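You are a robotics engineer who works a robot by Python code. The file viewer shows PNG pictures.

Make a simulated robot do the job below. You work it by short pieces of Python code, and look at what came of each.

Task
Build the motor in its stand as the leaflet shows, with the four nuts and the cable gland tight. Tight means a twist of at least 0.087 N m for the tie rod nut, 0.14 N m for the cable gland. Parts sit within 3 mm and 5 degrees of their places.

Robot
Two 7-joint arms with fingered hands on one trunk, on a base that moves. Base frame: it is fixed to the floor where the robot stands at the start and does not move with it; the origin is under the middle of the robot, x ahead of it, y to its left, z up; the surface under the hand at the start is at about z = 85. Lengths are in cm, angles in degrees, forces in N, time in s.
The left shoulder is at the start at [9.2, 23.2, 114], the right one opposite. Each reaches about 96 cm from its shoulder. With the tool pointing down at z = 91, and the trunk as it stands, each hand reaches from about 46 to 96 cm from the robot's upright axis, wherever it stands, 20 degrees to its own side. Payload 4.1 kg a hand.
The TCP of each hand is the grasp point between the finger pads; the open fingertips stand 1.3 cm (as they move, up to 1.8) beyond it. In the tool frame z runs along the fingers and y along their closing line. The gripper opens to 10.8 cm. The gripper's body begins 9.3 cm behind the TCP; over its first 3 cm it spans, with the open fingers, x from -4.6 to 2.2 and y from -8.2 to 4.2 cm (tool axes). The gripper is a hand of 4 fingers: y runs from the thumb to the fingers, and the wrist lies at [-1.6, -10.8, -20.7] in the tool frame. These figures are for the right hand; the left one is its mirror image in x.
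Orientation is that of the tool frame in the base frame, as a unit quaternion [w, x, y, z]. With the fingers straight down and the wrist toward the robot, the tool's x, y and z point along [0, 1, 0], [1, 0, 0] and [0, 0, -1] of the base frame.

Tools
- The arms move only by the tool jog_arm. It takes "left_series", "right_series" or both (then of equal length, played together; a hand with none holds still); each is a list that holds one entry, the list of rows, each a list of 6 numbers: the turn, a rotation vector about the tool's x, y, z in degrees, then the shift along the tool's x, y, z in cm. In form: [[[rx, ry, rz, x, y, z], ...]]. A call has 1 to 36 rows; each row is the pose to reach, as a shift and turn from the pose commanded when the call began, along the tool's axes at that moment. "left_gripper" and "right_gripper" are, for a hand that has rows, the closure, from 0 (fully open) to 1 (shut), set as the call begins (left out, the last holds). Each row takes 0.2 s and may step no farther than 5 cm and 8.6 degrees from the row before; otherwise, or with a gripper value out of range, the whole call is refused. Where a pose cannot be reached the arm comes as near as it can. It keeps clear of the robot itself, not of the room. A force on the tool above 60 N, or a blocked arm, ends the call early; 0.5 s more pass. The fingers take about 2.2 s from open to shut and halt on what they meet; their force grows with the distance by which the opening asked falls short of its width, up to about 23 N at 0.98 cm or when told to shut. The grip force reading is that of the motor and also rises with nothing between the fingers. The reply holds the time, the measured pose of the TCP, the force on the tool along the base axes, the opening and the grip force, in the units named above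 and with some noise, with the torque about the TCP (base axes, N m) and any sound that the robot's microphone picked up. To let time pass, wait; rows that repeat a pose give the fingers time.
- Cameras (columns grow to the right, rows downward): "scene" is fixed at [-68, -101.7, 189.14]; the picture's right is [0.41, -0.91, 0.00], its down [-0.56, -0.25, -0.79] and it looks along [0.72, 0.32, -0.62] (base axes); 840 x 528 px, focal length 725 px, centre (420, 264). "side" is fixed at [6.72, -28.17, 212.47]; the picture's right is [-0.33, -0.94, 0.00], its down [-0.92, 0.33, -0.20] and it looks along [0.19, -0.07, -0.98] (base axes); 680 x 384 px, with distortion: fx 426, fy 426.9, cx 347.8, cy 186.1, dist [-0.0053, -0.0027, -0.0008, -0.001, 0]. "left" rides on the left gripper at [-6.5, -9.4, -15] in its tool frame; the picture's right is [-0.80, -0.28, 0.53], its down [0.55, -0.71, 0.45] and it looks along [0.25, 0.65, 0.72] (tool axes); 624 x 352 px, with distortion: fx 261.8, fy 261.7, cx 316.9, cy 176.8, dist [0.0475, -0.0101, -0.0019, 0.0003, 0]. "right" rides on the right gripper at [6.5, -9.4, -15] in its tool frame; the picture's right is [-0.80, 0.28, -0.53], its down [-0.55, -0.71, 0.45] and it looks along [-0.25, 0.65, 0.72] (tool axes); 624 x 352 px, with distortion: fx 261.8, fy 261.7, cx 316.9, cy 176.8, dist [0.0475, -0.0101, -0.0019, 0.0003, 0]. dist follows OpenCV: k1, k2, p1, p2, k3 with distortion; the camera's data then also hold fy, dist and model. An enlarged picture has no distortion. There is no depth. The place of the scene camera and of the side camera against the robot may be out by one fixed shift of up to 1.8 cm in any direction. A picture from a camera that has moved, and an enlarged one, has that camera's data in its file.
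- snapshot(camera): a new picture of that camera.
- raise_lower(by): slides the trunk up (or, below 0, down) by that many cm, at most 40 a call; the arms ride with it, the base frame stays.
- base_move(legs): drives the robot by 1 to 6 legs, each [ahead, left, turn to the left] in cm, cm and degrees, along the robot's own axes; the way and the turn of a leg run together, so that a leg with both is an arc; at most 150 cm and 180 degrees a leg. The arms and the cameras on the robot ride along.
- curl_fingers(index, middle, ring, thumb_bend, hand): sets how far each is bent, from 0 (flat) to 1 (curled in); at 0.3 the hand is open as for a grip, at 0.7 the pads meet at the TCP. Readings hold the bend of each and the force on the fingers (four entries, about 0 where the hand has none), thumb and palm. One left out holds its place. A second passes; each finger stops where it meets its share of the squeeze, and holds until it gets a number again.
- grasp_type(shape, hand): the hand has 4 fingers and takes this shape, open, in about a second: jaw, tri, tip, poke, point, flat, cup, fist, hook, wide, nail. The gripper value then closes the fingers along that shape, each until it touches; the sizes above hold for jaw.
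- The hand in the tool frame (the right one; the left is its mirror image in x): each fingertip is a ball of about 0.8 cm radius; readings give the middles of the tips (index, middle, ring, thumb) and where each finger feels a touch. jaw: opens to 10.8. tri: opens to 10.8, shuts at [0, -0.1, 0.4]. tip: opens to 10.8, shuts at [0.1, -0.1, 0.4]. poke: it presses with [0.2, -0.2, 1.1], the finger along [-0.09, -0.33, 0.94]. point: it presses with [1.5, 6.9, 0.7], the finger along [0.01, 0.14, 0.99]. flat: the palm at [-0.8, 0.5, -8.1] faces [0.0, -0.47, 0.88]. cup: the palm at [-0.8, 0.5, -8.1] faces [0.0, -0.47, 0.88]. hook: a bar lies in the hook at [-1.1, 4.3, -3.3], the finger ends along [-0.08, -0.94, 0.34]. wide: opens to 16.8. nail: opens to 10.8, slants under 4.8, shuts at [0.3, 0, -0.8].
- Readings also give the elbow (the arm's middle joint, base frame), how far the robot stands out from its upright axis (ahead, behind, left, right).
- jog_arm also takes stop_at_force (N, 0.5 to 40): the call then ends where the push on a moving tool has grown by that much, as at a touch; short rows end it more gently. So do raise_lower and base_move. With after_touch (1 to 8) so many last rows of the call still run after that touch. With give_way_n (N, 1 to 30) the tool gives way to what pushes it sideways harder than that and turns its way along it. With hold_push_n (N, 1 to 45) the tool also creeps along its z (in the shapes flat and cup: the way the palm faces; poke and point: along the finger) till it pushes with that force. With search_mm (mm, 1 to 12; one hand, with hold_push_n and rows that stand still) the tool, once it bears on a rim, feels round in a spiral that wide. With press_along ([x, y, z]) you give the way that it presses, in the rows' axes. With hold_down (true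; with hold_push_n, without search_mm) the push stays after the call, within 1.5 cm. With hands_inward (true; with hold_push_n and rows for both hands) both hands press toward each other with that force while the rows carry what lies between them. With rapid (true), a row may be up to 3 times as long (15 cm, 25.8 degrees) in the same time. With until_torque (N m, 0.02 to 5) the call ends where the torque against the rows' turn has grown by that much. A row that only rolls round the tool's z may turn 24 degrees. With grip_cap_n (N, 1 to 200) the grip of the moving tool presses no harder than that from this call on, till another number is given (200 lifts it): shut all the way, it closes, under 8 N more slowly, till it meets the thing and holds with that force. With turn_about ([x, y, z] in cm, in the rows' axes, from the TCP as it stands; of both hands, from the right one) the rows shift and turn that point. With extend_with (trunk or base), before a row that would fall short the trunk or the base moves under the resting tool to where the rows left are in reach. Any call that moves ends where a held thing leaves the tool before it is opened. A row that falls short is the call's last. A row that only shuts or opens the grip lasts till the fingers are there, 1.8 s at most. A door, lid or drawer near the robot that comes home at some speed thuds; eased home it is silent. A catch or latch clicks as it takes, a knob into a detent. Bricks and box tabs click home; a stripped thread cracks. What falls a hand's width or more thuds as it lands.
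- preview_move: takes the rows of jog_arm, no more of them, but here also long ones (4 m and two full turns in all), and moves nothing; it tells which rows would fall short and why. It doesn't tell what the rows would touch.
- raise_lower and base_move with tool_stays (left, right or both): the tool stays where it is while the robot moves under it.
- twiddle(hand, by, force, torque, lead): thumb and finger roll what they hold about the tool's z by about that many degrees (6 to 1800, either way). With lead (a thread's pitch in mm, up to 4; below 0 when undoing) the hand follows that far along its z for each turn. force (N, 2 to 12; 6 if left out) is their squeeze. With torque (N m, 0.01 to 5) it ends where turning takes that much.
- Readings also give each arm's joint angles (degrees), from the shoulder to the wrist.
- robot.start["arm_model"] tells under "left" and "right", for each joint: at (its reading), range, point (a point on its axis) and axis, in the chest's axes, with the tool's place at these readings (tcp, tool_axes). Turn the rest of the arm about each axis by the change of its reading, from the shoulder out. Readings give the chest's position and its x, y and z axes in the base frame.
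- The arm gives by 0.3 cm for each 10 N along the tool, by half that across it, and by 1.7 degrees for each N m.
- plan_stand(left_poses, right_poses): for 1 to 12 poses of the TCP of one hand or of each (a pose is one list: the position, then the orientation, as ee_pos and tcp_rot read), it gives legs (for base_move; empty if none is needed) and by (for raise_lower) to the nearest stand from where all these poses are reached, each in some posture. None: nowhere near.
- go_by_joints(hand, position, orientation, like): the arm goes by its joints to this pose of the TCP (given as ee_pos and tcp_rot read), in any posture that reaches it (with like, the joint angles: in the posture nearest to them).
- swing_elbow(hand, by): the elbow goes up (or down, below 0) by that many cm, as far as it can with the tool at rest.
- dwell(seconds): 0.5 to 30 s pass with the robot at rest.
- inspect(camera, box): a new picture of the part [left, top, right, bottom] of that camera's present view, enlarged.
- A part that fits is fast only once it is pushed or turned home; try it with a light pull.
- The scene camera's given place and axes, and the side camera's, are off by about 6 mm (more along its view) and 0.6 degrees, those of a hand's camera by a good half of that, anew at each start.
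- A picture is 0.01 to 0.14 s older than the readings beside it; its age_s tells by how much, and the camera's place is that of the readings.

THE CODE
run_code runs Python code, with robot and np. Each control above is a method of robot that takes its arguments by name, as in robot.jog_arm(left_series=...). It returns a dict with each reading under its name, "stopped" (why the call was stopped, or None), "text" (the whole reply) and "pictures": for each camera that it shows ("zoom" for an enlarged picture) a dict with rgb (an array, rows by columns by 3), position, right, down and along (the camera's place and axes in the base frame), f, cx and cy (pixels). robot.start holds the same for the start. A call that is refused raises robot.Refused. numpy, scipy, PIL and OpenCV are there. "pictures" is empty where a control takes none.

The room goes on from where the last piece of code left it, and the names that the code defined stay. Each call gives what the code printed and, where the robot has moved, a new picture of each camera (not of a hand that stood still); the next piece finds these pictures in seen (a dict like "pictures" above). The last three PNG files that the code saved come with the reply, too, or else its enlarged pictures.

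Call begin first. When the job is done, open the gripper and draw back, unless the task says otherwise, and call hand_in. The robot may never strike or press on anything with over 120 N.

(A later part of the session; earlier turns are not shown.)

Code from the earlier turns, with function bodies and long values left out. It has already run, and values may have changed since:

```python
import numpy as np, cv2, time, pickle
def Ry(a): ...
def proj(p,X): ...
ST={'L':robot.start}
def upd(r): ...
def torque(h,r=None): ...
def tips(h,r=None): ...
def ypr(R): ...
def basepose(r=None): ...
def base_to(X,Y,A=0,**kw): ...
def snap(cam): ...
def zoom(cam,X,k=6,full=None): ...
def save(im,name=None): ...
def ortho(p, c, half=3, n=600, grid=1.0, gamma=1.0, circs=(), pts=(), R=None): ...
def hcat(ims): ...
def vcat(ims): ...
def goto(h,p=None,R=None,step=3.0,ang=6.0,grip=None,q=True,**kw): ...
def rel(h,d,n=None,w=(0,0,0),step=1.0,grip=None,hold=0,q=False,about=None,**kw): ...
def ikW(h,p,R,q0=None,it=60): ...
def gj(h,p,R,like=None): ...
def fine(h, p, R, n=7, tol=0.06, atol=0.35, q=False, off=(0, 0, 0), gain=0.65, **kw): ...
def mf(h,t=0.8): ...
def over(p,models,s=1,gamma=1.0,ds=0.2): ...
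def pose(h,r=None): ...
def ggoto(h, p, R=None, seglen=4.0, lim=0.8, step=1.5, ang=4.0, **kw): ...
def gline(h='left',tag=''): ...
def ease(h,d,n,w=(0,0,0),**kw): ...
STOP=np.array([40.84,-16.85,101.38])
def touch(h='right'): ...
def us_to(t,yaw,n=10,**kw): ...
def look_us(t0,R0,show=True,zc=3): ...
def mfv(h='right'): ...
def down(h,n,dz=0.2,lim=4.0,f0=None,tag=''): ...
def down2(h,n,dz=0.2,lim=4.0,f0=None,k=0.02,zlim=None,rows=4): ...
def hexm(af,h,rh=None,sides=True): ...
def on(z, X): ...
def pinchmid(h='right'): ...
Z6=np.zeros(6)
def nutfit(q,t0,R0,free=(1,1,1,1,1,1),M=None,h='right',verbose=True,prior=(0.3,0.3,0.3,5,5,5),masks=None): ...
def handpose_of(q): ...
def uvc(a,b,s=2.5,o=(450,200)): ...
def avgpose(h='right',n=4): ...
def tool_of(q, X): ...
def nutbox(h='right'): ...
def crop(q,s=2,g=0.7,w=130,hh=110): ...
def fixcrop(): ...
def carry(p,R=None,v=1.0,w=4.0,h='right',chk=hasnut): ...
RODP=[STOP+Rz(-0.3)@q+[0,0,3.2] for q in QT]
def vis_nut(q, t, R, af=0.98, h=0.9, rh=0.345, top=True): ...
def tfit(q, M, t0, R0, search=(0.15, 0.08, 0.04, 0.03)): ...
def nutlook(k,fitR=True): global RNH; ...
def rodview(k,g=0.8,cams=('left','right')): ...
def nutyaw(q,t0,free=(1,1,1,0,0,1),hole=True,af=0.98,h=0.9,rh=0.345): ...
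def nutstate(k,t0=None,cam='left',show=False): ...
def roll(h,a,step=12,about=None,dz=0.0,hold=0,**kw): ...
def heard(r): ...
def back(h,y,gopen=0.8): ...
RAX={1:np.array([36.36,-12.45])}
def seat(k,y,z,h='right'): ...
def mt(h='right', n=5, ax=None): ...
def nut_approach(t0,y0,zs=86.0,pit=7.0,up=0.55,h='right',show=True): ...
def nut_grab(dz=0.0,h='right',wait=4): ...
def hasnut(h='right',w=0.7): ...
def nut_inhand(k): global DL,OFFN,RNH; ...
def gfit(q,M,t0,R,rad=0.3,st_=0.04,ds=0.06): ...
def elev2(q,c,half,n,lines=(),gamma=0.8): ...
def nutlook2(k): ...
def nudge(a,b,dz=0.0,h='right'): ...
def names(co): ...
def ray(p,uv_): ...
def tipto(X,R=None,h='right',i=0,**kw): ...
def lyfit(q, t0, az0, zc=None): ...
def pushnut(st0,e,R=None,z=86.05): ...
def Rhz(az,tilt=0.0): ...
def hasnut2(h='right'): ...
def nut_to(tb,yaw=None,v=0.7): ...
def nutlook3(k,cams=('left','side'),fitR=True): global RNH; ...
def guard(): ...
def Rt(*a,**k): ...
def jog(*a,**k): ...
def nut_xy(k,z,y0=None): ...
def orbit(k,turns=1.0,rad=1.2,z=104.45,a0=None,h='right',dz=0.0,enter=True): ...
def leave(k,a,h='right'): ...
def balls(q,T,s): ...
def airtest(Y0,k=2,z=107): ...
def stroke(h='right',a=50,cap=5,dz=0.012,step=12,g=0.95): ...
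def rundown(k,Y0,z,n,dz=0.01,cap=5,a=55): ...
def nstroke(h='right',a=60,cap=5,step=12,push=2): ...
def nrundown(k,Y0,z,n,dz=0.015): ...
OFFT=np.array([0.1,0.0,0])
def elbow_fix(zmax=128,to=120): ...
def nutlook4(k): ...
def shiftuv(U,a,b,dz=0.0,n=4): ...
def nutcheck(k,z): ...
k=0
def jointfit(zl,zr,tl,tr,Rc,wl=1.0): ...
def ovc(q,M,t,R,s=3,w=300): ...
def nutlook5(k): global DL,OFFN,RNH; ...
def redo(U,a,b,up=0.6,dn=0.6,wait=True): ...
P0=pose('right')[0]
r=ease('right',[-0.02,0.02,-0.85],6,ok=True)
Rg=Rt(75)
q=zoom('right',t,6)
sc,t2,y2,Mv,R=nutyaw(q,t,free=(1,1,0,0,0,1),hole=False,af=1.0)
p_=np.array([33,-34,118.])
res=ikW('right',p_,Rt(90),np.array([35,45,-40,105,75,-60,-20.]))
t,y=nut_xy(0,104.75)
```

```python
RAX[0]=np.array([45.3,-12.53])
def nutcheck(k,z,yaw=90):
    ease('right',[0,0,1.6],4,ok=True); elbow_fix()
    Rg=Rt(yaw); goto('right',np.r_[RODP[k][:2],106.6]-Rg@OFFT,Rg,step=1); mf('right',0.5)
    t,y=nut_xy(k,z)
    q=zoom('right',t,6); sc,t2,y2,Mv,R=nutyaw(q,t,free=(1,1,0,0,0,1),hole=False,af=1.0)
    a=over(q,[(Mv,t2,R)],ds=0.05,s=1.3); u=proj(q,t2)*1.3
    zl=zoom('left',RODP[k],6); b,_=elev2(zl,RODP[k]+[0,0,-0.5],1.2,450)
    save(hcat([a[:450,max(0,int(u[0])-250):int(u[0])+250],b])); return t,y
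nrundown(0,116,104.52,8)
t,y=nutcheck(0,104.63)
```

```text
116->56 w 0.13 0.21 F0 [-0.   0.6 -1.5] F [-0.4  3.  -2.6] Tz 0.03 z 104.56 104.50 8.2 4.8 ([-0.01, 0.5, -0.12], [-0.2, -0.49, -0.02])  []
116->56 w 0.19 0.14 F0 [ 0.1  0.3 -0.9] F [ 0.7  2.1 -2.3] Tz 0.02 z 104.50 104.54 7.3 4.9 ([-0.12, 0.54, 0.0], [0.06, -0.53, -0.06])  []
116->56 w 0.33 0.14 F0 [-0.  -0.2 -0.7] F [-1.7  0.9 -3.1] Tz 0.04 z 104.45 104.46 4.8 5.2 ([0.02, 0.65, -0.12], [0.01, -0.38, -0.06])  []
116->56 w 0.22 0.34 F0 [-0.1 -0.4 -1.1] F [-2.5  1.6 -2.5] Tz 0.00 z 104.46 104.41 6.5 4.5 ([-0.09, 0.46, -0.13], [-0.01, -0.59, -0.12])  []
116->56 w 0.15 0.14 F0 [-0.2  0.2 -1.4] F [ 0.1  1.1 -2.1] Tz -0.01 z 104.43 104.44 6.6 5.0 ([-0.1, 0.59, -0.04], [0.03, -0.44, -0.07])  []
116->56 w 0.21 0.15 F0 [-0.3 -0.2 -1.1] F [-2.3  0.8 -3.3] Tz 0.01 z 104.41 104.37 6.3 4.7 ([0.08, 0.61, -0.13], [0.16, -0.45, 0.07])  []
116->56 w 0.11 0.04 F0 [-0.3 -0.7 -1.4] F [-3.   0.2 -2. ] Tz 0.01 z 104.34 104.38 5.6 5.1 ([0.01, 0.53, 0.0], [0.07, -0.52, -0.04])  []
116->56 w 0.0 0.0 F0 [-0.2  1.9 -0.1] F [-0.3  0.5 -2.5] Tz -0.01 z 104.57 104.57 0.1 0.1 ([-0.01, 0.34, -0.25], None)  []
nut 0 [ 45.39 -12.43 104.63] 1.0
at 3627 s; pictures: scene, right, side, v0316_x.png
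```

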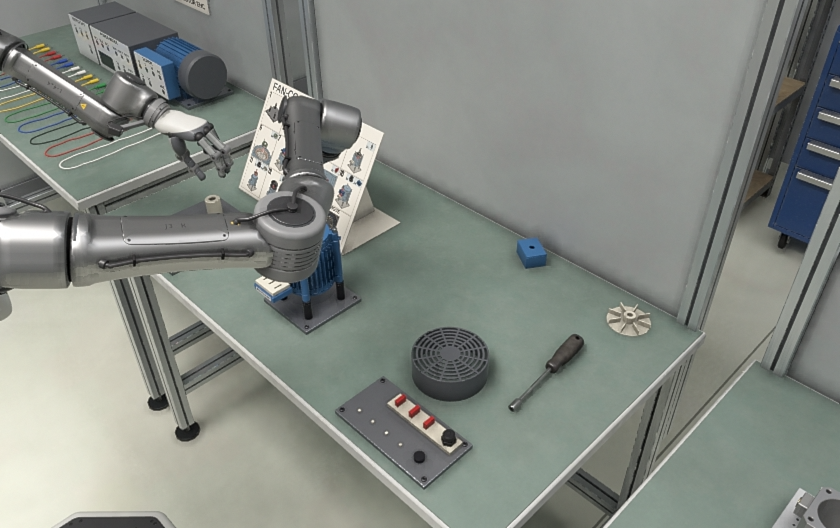

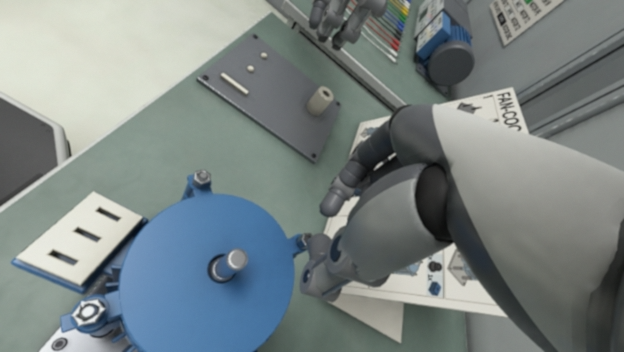

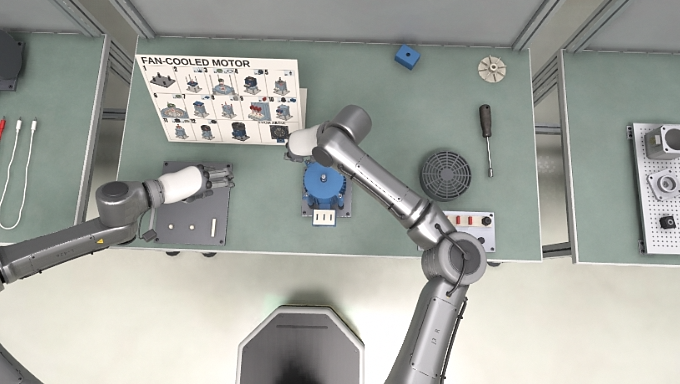

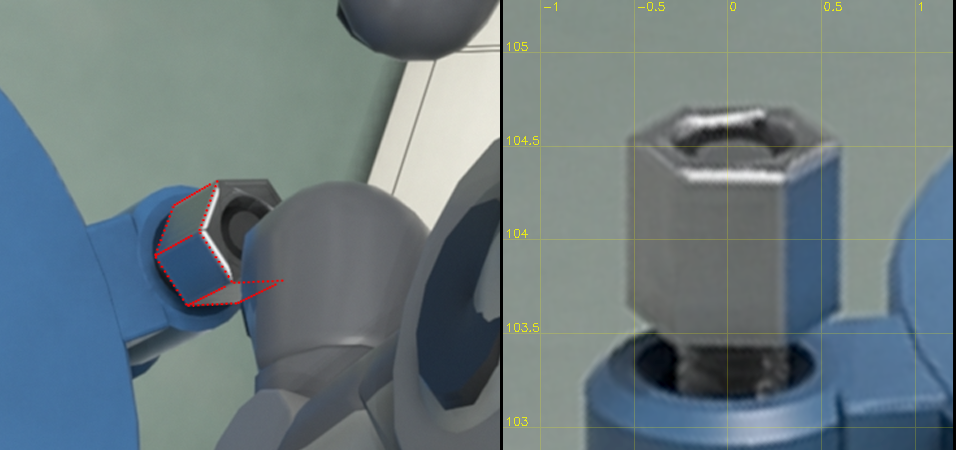

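```python
RAX[0]=np.array([45.3,-12.48])
nrundown(0,119,104.36,7)
t,y=nutcheck(0,104.52)
Y0=y+60 if y>25 else y+120
nrundown(0,min(Y0-2,122),104.24,7)
t,y=nutcheck(0,104.42)
```

```text
119->59 w 0.18 0.15 F0 [-0.3 -0.3 -1.1] F [-2.1  1.3 -2. ] Tz 0.01 z 104.43 104.52 6.4 5.0 ([-0.1, 0.49, 0.01], [-0.2, -0.52, -0.12])  []
119->59 w 0.27 0.21 F0 [-0.5 -0.5 -0.6] F [-1.8  0.5 -2.2] Tz 0.01 z 104.39 104.32 5.1 4.2 ([-0.07, 0.55, 0.08], [-0.02, -0.46, -0.06])  []
119->59 w 0.0 0.1 F0 [-0.8 -0.9 -0.6] F [-2.5  1.1 -2. ] Tz -0.03 z 104.42 104.41 6.4 5.5 ([0.02, 0.59, -0.02], [0.05, -0.49, 0.01])  []
119->59 w 0.13 0.08 F0 [-0.5 -0.4 -0.6] F [-2.5  1.4 -2.2] Tz 0.03 z 104.39 104.36 6.2 4.4 ([-0.2, 0.48, 0.04], [-0.09, -0.48, -0.01])  []
119->59 w 0.34 0.36 F0 [-0.1  0.2 -0.5] F [-2.2  2.  -2.2] Tz -0.02 z 104.36 104.33 6.0 3.6 ([-0.1, 0.56, -0.03], [0.0, -0.57, -0.11])  []
119->59 w 0.06 0.07 F0 [-0.4  0.5 -1.4] F [-1.2  1.  -2.4] Tz 0.01 z 104.25 104.44 7.6 4.8 ([0.04, 0.5, 0.02], [0.02, -0.52, -0.07])  []
119->59 w 0.2 0.14 F0 [-0.2  0.2 -0.9] F [-0.7  1.2 -2.5] Tz -0.01 z 104.26 104.31 7.5 5.0 ([0.04, 0.57, -0.03], [0.07, -0.38, -0.09])  []
nut 0 [ 45.26 -12.54 104.52] 7.6
122->62 w 0.11 0.03 F0 [-0.2  0.2 -1.3] F [-0.8  1.3 -2.6] Tz 0.06 z 104.28 104.39 6.8 5.1 ([-0.05, 0.63, 0.03], [-0.21, -0.41, -0.1])  []
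122->62 w 0.15 0.29 F0 [-0.5 -0.7 -1.3] F [-1.8 -1.1 -2.1] Tz 0.01 z 104.20 104.33 4.2 5.6 ([0.02, 0.56, -0.02], [0.14, -0.42, -0.14])  []
122->62 w 0.14 0.07 F0 [-0.1 -0.  -1.2] F [-0.1  1.2 -2.3] Tz -0.01 z 104.15 104.29 7.6 5.4 ([-0.06, 0.6, 0.06], [0.03, -0.35, -0.05])  []
122->62 w 0.24 0.23 F0 [-0.2  1.  -0.9] F [-0.8  1.5 -2.5] Tz -0.03 z 104.35 104.42 7.2 4.8 ([0.0, 0.48, -0.09], [0.18, -0.5, -0.11])  []
122->62 w 0.42 0.48 F0 [-0.2 -0.7 -1.4] F [-3.1 -0.2 -2.5] Tz 0.01 z 104.19 104.14 4.5 4.7 ([0.1, 0.49, -0.22], [0.08, -0.56, -0.17])  []
122->62 w 0.07 0.0 F0 [-0.4 -0.4 -2. ] F [-2.1  1.  -2.5] Tz 0.03 z 104.25 104.28 6.6 5.1 ([0.08, 0.55, 0.01], [0.08, -0.51, -0.19])  []
122->62 w 0.04 0.1 F0 [-0.2 -0.  -1.4] F [-3.1  2.5 -1.7] Tz 0.00 z 104.25 104.24 8.3 4.7 ([0.02, 0.37, 0.07], [0.04, -0.62, -0.11])  []
nut 0 [ 45.19 -12.57 104.42] 10.0
at 3751 s; pictures: scene, side, v0317_x.png, v0318_x.png
```

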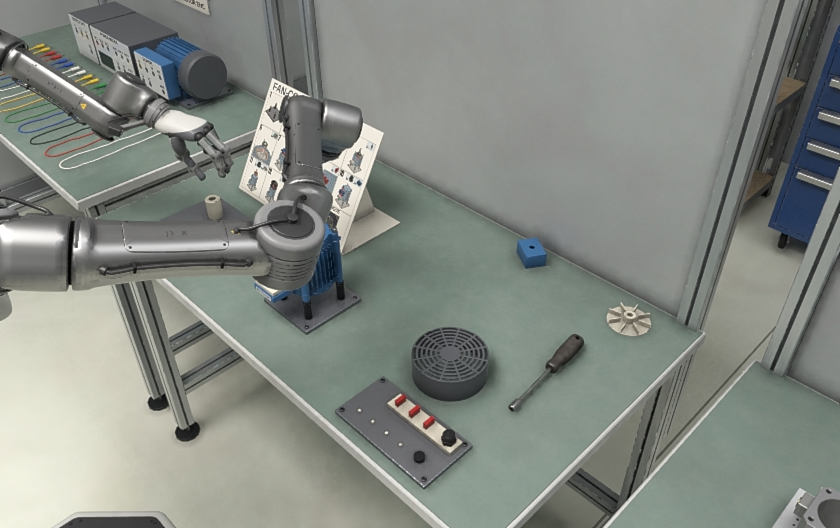

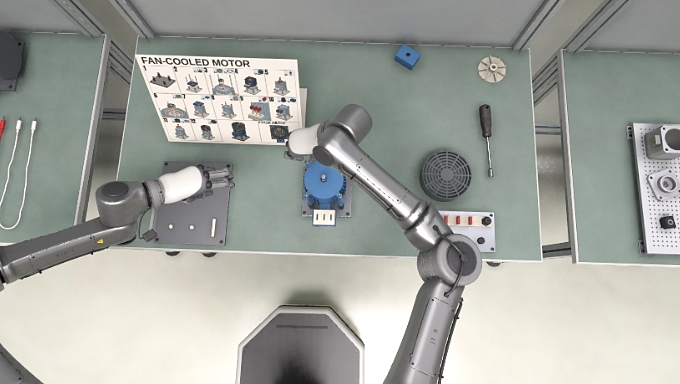

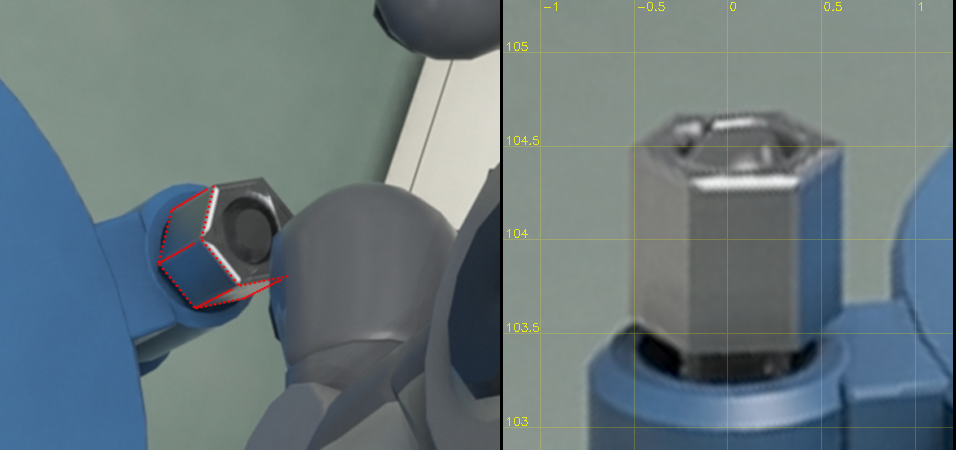

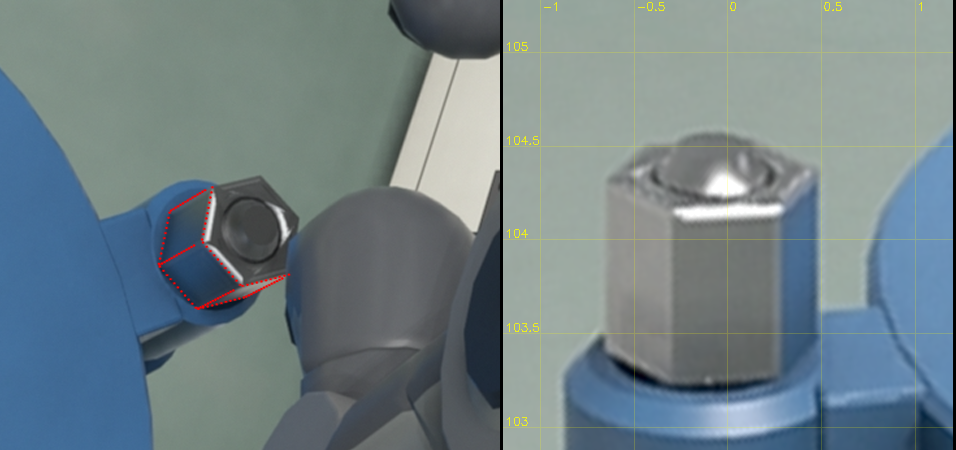

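```python
RAX[0]=np.array([45.25,-12.52])
nrundown(0,124,104.13,4)
t,y=nutcheck(0,104.35)
goto('right',np.array([44,-20,114.]),Rt(80),step=2)
ggoto('right',np.array([42,-50,112.]),Rt(60))
q=zoom('side',np.array([58,-66,86.]),6); save(ortho(q,np.array([58.5,-66,86.3]),14,840,grid=2))
```

```text
124->64 w 0.25 0.19 F0 [-0.4 -0.9 -1.5] F [-2.6  0.4 -2.3] Tz 0.02 z 104.19 104.17 5.2 5.3 ([0.05, 0.51, -0.01], [-0.14, -0.45, -0.04])  []
124->64 w 0.15 0.0 F0 [-0.4 -1.1 -1.5] F [-2.7  0.9 -2.2] Tz 0.02 z 104.12 104.16 6.8 5.1 ([-0.09, 0.49, 0.01], [0.09, -0.46, -0.15])  []
124->64 w 0.25 0.23 F0 [ 0.2 -0.2 -1.3] F [-0.6  1.3 -2.6] Tz -0.01 z 104.09 104.10 7.0 5.8 ([-0.1, 0.5, 0.06], [-0.11, -0.48, -0.05])  []
124->64 w 0.0 0.0 F0 [-0.9  0.4 -3.8] F [-1.3  2.8 -2.2] Tz -0.03 z 104.22 104.40 2.0 0.1 (None, [0.09, -0.28, -0.05])  []
nut 0 [ 45.29 -12.58 104.35] 8.0
R p [ 41.93 -50.   112.13] ypr [60.2  0.3  0.1] F [ 0.2 -0.3 -0.2] T [0.04 0.01 0.  ] w 1.37 g 0.1 stop: None
right {'leafA': 54.9, 'leafH': 42.9, 'wall': 43.7, 'table': 35.2, 'motor': 35.6, 'rotor': 82.0, 'cover': 33.7} elb [  3.1 -62.5 130.2]
at 3797 s; pictures: scene, right, side, v0319_x.png, v0320_x.png
```

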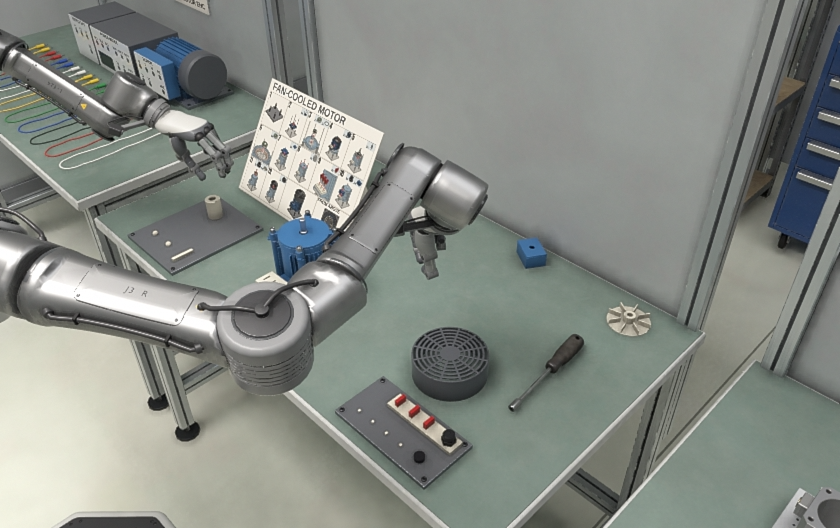

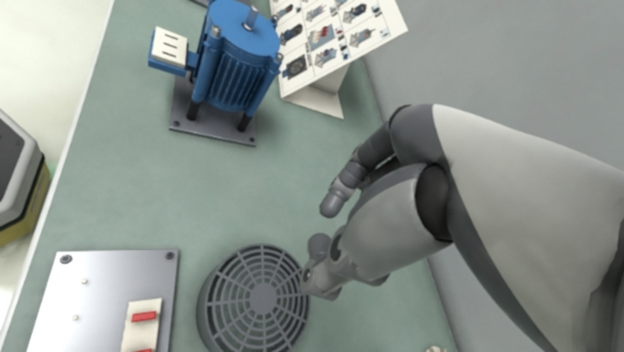

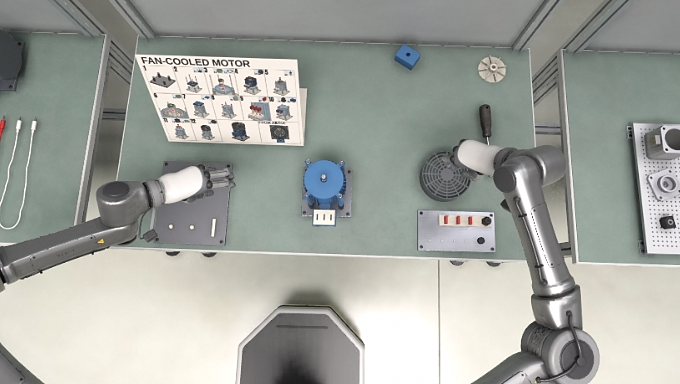

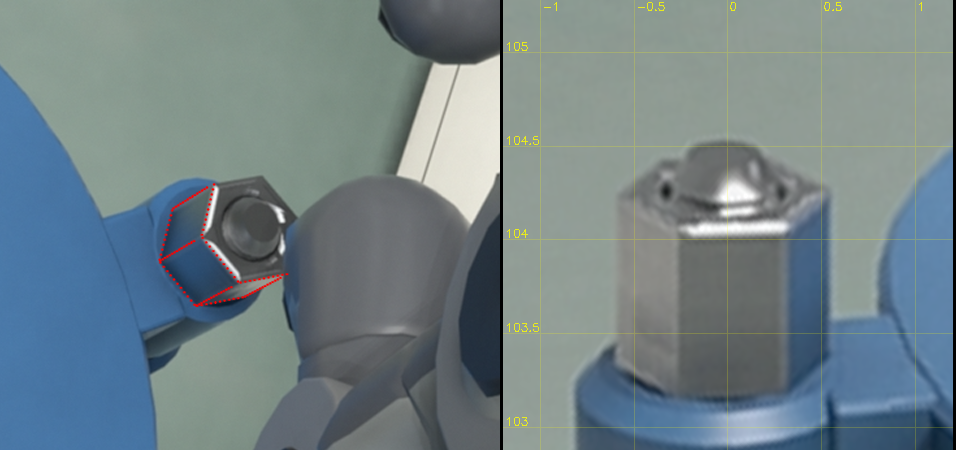

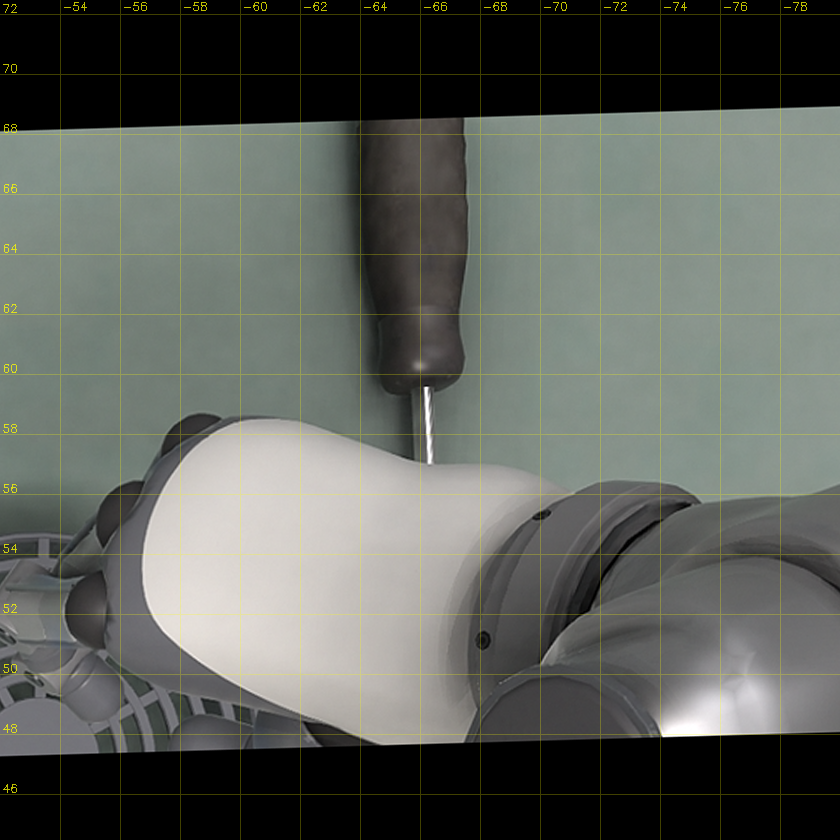

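```python
def Rdn(az):
    a=np.radians(az); z=np.array([np.cos(a),np.sin(a),0]); x=np.array([0,0,-1.]); return np.c_[x,np.cross(z,x),z]
print(ST['L']['right_joint angles'],ST['L']['chest position'],basepose())
q0=np.array(ST['L']['right_joint angles'],float)
res=ikW('right',np.array([55,-60,100.]),Rt(90),q0); print(np.round(res[0]),res[1],res[2]); qa=res[0]
for a in (20,45,70,90):
    R=Rt(90)@Ry(-a) ; res=ikW('right',np.array([50,-40,121.]),R,qa); qa=res[0]; print(a,np.round(R[:,0],2),np.round(res[0]),round(res[1],3),round(res[2]))
for kk in (0,1,2,3):
    qb=qa.copy()
    for az in (0,20,40,60,80,100):
        res=ikW('right',np.r_[RODP[kk][:2],121.4],Rdn(az),qb); qb=res[0]; print(kk,az,np.round(res[0]),round(res[1],2),round(res[2]),np.round(res[3][3]))
    qb=qa.copy()
    for az in (-20,-40):
        res=ikW('right',np.r_[RODP[kk][:2],121.4],Rdn(az),qb); qb=res[0]; print(kk,az,np.round(res[0]),round(res[1],2),round(res[2]),np.round(res[3][3]))
```

```text
[46.9, 72.9, -34.3, 85.9, 106.8, -71.5, -42.8] [-24.36, 2.88, 134.1] [-24.602  -6.005   0.6  ]
[  68.   44.  -34.   17.   90.  -99. -107.] 12.647139516608963 15.310903593167332
20 [-0.94  0.   -0.34] [ 170.    7.    1.    2.  139. -115. -172.] 201.17 0
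45 [-0.71  0.   -0.71] [ 170.    4.   22.    2.  164. -115. -172.] 205.92 0
70 [-0.34  0.   -0.94] [ 170.  -23.  -47.    2.  111. -115. -172.] 164.109 0
90 [-0.  0. -1.] [ 170.  -23.  -69.    2.   96. -108. -172.] 158.681 0
0 0 [ 170.  -23.  -58.    2.  115. -115. -172.] 137.72 0 [-14.   5. 156.]
0 20 [ 169.  -23.  -83.    2.   97. -107. -172.] 137.42 0 [-12.   6. 156.]
0 40 [ 155.  -23.  -84.    2.  100. -108. -172.] 120.98 0 [ -5.   5. 154.]
0 60 [ 135.  -23.  -80.    2.  113. -115. -172.] 93.97 0 [  3.   3. 148.]
0 80 [ 125.  -23.  -76.    2.  130. -115. -172.] 80.86 0 [  7.   2. 145.]
0 100 [ 125.  -23.  -71.    2.  145. -115. -172.] 77.1 0 [  7.   2. 145.]
0 -20 [ 170.  -23.  -51.    2.  122. -115. -172.] 146.78 0 [-14.   5. 157.]
0 -40 [ 136.  -23.  -79.    2.   98.  -57. -172.] 122.41 0 [  3.   3. 149.]
1 0 [ 170.  -23.  -57.    2.  115. -115. -172.] 133.46 0 [-14.   5. 156.]
1 20 [ 170.  -23.  -77.    2.  105. -115. -172.] 130.51 0 [-13.   6. 156.]
1 40 [ 151.  -23.  -82.    2.  104. -110. -172.] 112.54 0 [ -3.   5. 153.]
1 60 [ 139.  -23.  -84.    2.  110. -115. -172.] 97.4 0 [  2.   4. 150.]
1 80 [ 123.  -23.  -82.    2.  125. -115. -172.] 78.2 0 [  7.   2. 144.]
1 100 [ 115.  -23.  -80.    2.  142. -115. -172.] 68.32 0 [  9.   1. 140.]
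1 -20 [ 170.  -23.  -54.    2.  119. -115. -172.] 140.68 0 [-14.   5. 157.]
1 -40 [ 149.  -23.  -79.    2.   96.  -63. -172.] 133.3 0 [ -3.   5. 153.]
2 0 [ 170.  -23.  -66.    2.  105. -115. -172.] 138.36 0 [-13.   5. 156.]
2 20 [ 170.  -23.  -70.    2.  103. -110. -172.] 136.47 0 [-13.   6. 156.]
2 40 [ 170.  -23.  -81.    2.   96. -109. -172.] 139.9 0 [-12.   6. 156.]
2 60 [ 168.  -23.  -84.    2.   97. -115. -172.] 137.67 0 [-11.   6. 156.]
2 80 [ 159.  -23.  -82.    2.  105. -115. -172.] 124.67 0 [ -7.   5. 155.]
2 100 [ 138.  -23.  -81.    2.  116. -115. -172.] 98.88 0 [  2.   4. 149.]
2 -20 [ 170.  -23.  -62.    2.  109. -115. -172.] 143.34 0 [-13.   5. 156.]
2 -40 [ 170.  -23.  -47.    2.  127. -104. -172.] 158.59 0 [-14.   5. 157.]
3 0 [ 170.  -23.  -66.    2.  105. -115. -172.] 141.86 0 [-13.   5. 156.]
3 20 [ 170.  -23.  -70.    2.  105. -111. -172.] 139.24 0 [-13.   6. 156.]
3 40 [ 170.  -23.  -79.    2.  100. -107. -172.] 141.13 0 [-13.   6. 156.]
3 60 [ 152.  -23.  -82.    2.  100. -110. -172.] 121.89 0 [ -3.   5. 153.]
3 80 [ 132.  -23.  -79.    2.  112. -115. -172.] 96.34 0 [  4.   3. 147.]
3 100 [ 117.  -23.  -76.    2.  129. -115. -172.] 81.68 0 [  9.   1. 142.]
3 -20 [ 170.  -23.  -60.    2.  112. -115. -172.] 147.96 0 [-13.   5. 156.]
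3 -40 [ 170.  -23.  -45.    2.  129. -101. -172.] 164.41 0 [-14.   5. 157.]
at 3797 s; pictures: none, as the robot has not moved
```

```python
rng=np.random.default_rng(0)
LIM=np.array(ST['L']['arm_model']['right']['range'])
def sols(h,p,R,n=12):
    out=[]
    for i in range(n):
        s=LIM[:,0]+(0.2+0.6*rng.random(7))*(LIM[:,1]-LIM[:,0]); r=ikW(h,np.array(p,float),R,s)
        if r[1]<0.05 and not any(np.abs(r[0]-o[0]).max()<15 for o in out): out.append(r)
    return sorted(out,key=lambda r:-r[2])
sh=np.array([0,-38,0])-np.r_[basepose()[:2],0]
print('pick'); 
for r in sols('right',np.array([65,-65.8,87])-sh,Rt(90)): print(np.round(r[0]),round(r[2]),np.round(r[3][3]+sh))
for az in (0,30,60,90):
    print('dn',az)
    for r in sols('right',np.r_[STOP[:2],121.4],Rdn(az)): print(np.round(r[0]),round(r[2]),np.round(r[3][3]))
```

```text
pick
[ 59.  51. -95.  54. -32.  53.  73.] 52 [ 38. -84. 124.]
[ 48.  47. -65.  50. -59.  64.  81.] 48 [ 36. -84. 119.]
[ 43.  47. -47.  74.  99. -68. -72.] 47 [ 34. -84. 117.]
[ 41.  42. -42.  48. -80.  73.  84.] 42 [ 35. -82. 115.]
[ 33.  28. -12.  72.  70. -91. -74.] 24 [ 32. -77. 108.]
[  86.   36. -144.   55. -158.  -50. -123.] 3 [ 46. -73. 134.]
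dn 0
[  20.   24.   -6.  118. -132.   42.   80.] 26 [ -0. -44. 102.]
[ 56.  65. -78. 120. -45. -37.  29.] 24 [  9. -59. 128.]
[ 33.  52. -51. 124. -23. -31. -10.] 20 [  4. -56. 115.]
[ 21.  33. -32. 129.   7. -37. -56.] 15 [  0. -48. 105.]
dn 30
[ 25.  38. -16. 100. -68.  43.  30.] 44 [  2. -51. 108.]
[  87.   70. -105.  102. -122.  -36.  123.] 42 [ 11. -57. 142.]
[ 31.  54. -38. 104. -37.  25.   9.] 40 [  3. -57. 116.]
[ 35.  58. -46. 107. -20.  19.  -5.] 37 [  4. -59. 119.]
[  23.   34.   -8.  122.   89.  -48. -118.] 22 [  1. -49. 106.]
dn 60
[ 56.  60. -71.  85.   0.  62. -20.] 53 [ 11. -57. 127.]
[ 48.  55. -55.  82. -14.  64.  -9.] 51 [ 10. -56. 122.]
[ 39.  39. -25.  76. -43.  76.  10.] 39 [  9. -50. 113.]
[  36.   31.   -0.   95.  122.  -83. -142.] 30 [  9. -47. 110.]
[  97.   57. -122.   77. -140.  -75.  145.] 24 [ 17. -49. 145.]
dn 90
[ 73.  43. -92.  48.   4. 108. -25.] 7 [ 19. -46. 130.]
[  57.   32.  -14.   56.  139. -115. -159.] 0 [ 18. -43. 121.]
at 3797 s; pictures: none, as the robot has not moved
```

```python
ggoto('left',np.array([24,20,119.]),Rt(-50,15))
ggoto('right',np.array([31,-34,116.]),Rt(80))
p_=np.array([31,-34,116.]); res=ikW('right',p_,Rt(90),np.array([59,70,-95,100,-32,50,73.])); print(np.round(res[0]),res[1],res[2])
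gj('right',p_,Rt(90),like=res[0])
base_to(-3,-40,0); print(pose('right')[0],pose('left')[0])
goto('right',np.array([64,-65.8,100.]),Rt(90),step=2); print(ST['L']['right_joint angles'],ST['L']['chest position'])
q=snap('right'); save(ortho(q,np.array([58.5,-66,86.6]),14,840,grid=2))
```

```text
L p [ 23.92  20.05 118.98] ypr [-50.1  15.    0.1] F [-0.6  0.1 -1.1] T [ 0.01  0.   -0.03] w 4.67 g 0.0 stop: None
left {'leafA': 51.5, 'leafH': 40.9, 'wall': 62.7, 'table': 39.2, 'motor': 47.8, 'rotor': 43.5, 'cover': 86.1} elb [ -9.9  52.9 149.9]
R p [ 30.96 -34.02 116.  ] ypr [79.8 -0.2  0.3] F [ 0.1  0.1 -0.2] T [-0.03  0.01  0.02] w 1.37 g 0.0 stop: None
right {'leafA': 50.1, 'leafH': 40.5, 'wall': 54.9, 'table': 39.1, 'motor': 27.8, 'rotor': 73.1, 'cover': 39.1} elb [  2.  -63.4 132. ]
[ 74.  81. -84.  94. -44.  61. 102.] 5.0376279102464307e-14 50.16648627218247
R p [ 30.97 -33.87 116.08] ypr [89.8  0.2  0.2] F [-0.1 -0.1 -0.2] T [ 0.05  0.01 -0.01] w 1.37 g 0.1 stop: None
   tips [[0.16, 1.44, -0.61], [-1.03, -0.38, -5.14], [-2.76, -0.77, -5.99], [0.04, -1.63, -0.96]] ff [0.0, 0.0, 0.0, 0.0, 0.1, 0.1] bend [0.71, 0.93, 0.95, 0.29] q [73.7, 81.1, -82.8, 94.5, -44.9, 61.1, 103.4] elb [  4.1 -62.2 141.4]

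base [ -2.94 -40.25   0.2 ] None 
[ 52.29  -68.329 116.02 ] [ 45.569 -14.182 118.88 ]
[65.5, 55.9, -85.0, 60.8, -43.4, 60.9, 87.5] [-16.47, -36.39, 135.16]
at 3820 s; pictures: scene, right, left, side, v0321_x.png
```

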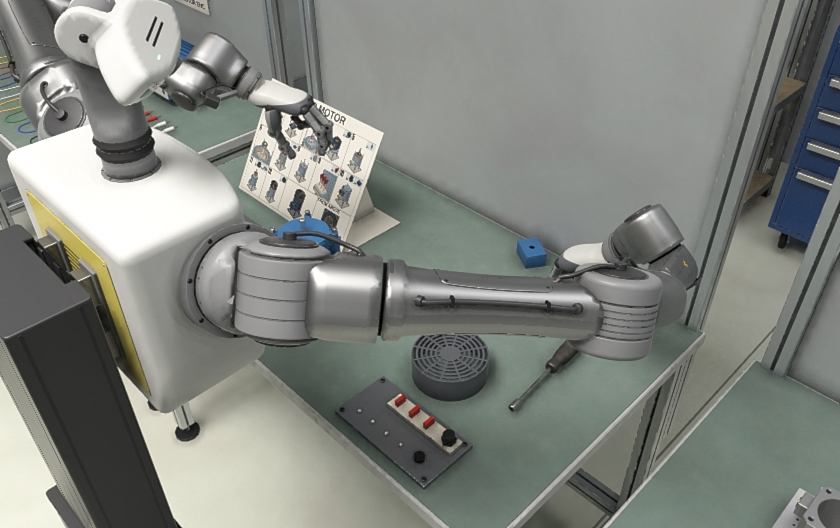

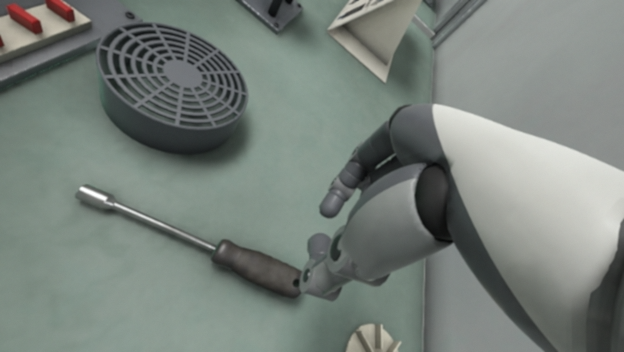

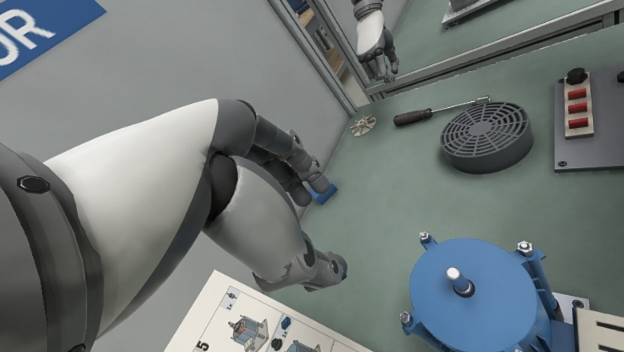

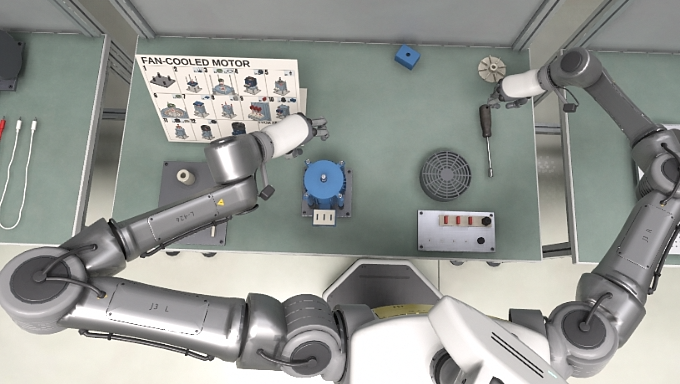

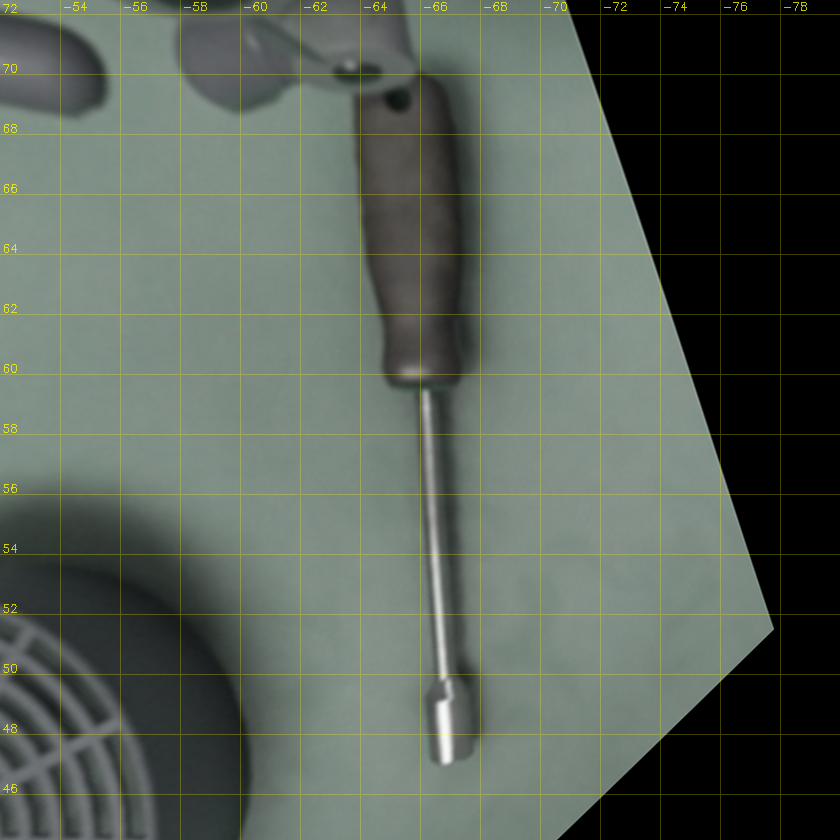

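```python
zr1=zoom('right',np.array([48,-67,86.]),6); zr2=zoom('right',np.array([64.5,-65.8,86.7]),4); zl1=zoom('left',np.array([58,-66,86.3]),5); zs=zoom('side',np.array([58.5,-66,86.3]),4.5)
save(vcat([hcat([zr1['rgb'],zr2['rgb']]),hcat([zl1['rgb'],zs['rgb']])]))
save(ortho(zs,np.array([58.5,-66,86.6]),14,840,grid=2))
```

```text
at 3820 s; pictures: v0322_x.png, v0323_x.png
```

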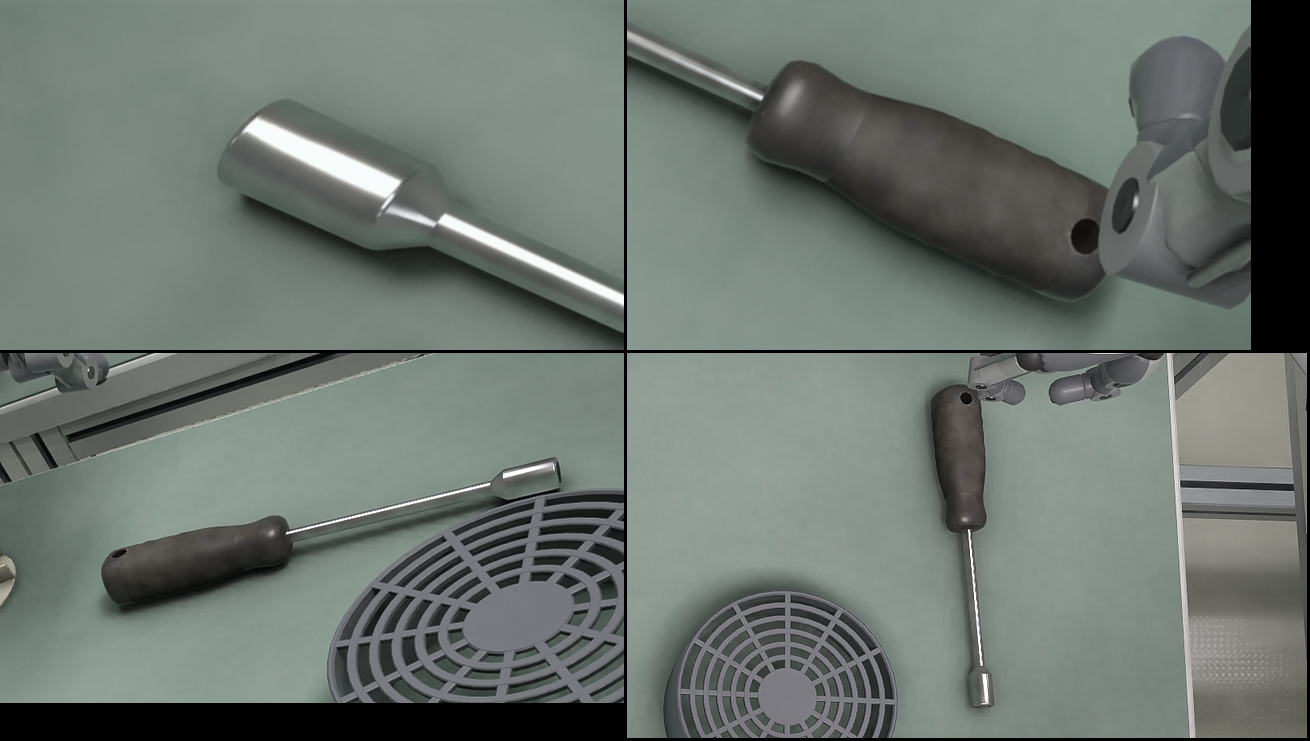

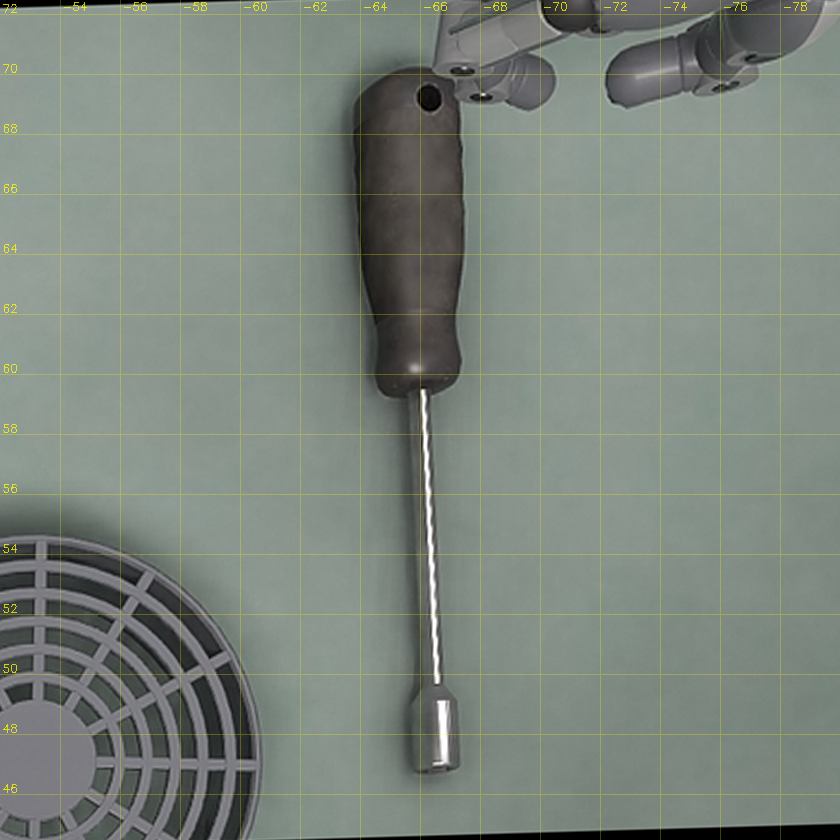

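```python
r=robot.grasp_type(shape='jaw',hand='right'); upd(r)
jog('right',[Z6]*6,grip=0.45,grip_cap_n=200,ok=True)
RD=Rt(93.4,0,-2.7); PD=np.array([65.3,-65.71,86.95])
goto('right',PD+[0,0,5],RD,step=1.5); fine('right',PD+[0,0,4],RD,q=True); print(tips('right'),ST['L']['right_joint angles'])
r=rel('right',PD-pose('right')[0],step=0.5,ok=True,stop_at_force=4); print(r['stopped']); fine('right',PD,RD,q=True)
print(pose('right')[0],tips('right'))
save(hcat([zoom('right',PD,3)['rgb'],zoom('left',PD,6)['rgb']]))
```

```text
[[ 64.212 -62.119  90.633]
 [ 66.091 -61.916  90.709]
 [ 67.796 -61.835  91.068]
 [ 66.007 -69.397  90.721]] [59.3, 46.8, -84.4, 47.7, -42.1, 60.4, 74.7]
R p [ 65.22 -65.62  86.95] ypr [93.7  0.1 -2.3] F [ 0.8 -0.1 -0.2] T [0.03 0.01 0.  ] w 5.81 g 0.2 stop: None
None
[ 65.39  -65.679  86.97 ] [[ 64.316 -62.059  86.575]
 [ 66.196 -61.86   86.659]
 [ 67.9   -61.782  87.025]
 [ 66.096 -69.341  86.678]]
at 3836 s; pictures: scene, right, side, v0324_x.png
```

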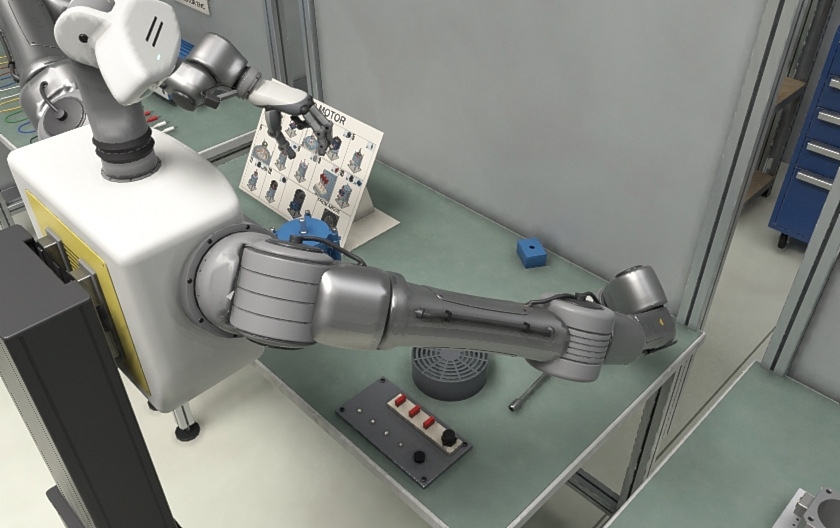

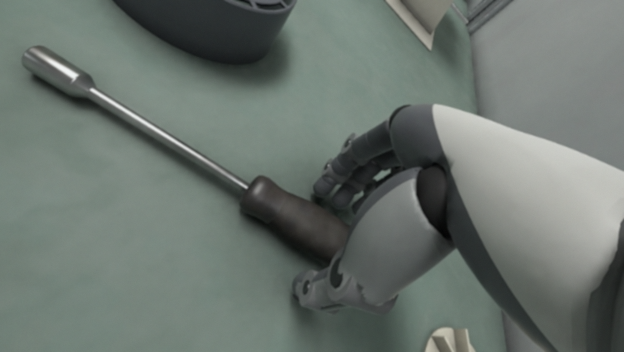

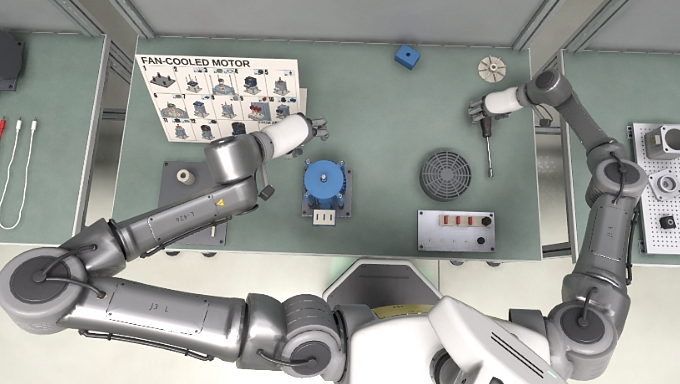

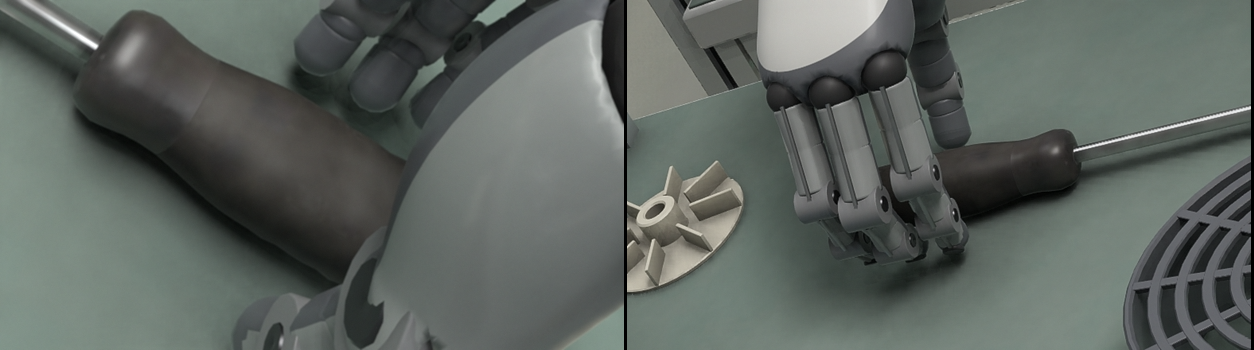

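```python
rel('right',[0,0,-0.22],n=2,hold=1,ok=True,q=True)
r=jog('right',[Z6]*8,grip=1.0,grip_cap_n=10,ok=True); gline('right'); print(touch('right'),r['right_gripper_width'])
r=jog('right',[Z6]*5,grip=1.0,grip_cap_n=200,ok=True); gline('right'); print(touch('right'),r['right_gripper_width'])
PD_g,RD_g=pose('right'); print(PD_g)
q0_=snap('right')
rel('right',[0,0,2.0],step=0.4,hold=2,ok=True); mf('right',1); gline('right'); print(touch('right'),mfv('right'),torque('right'))
q1_=snap('right'); save(hcat([q0_['rgb'],q1_['rgb']]))
```

```text
Ftool [-0.   0.4 -0.1] [5.0, 2.9, 1.3, 0.0, 8.7, 0.0] [[0.78, 2.01, 0.4], [-0.95, 2.07, 0.45], [-0.06, -2.45, 0.28]] g 10.1 
[[0.83, 1.44, 0.48], [-1.0, 1.49, 0.5], [-2.67, 1.1, 0.05], [-0.18, -1.77, 0.19]] 2.71
 Ftool [-0.2  0.2 -0.2] [12.0, 7.4, 2.6, 0.0, 21.9, 0.0] [[0.86, 1.9, 0.44], [-1.02, 1.97, 0.34], [-0.1, -2.33, 0.28]] g 22.6 
[[0.84, 1.47, 0.46], [-0.98, 1.49, 0.52], [-2.7, 1.17, 0.16], [-0.11, -1.75, 0.23]] 2.37
[ 65.378 -65.619  86.77 ]
R p [ 65.46 -65.77  88.64] ypr [93.6  0.1 -2.7] F [-0.2  0.7 -0.3] T [ 0.01 -0.09  0.03] w 2.36 g 23.0 stop: None
    right_touch: [[0.97, 1.4, 0.34], [-1.0, 1.43, 0.41], [-2.67, 1.06, -0.02], [-0.08, -1.77, 0.32]]
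 Ftool [0.1 0.4 1.3] [11.6, 6.8, 3.2, 0.0, 21.5, 0.0] [[0.86, 1.9, 0.44], [-1.02, 1.97, 0.34], [-0.1, -2.33, 0.28]] g 22.7 
[[0.89, 1.36, 0.36], [-0.99, 1.4, 0.36], [-2.71, 1.14, -0.05], [-0.08, -1.7, 0.34]] [-0.054  0.365 -1.32 ] [ 0.014 -0.091 -0.02 ]
at 3844 s; pictures: scene, right, side, v0325_x.png
```

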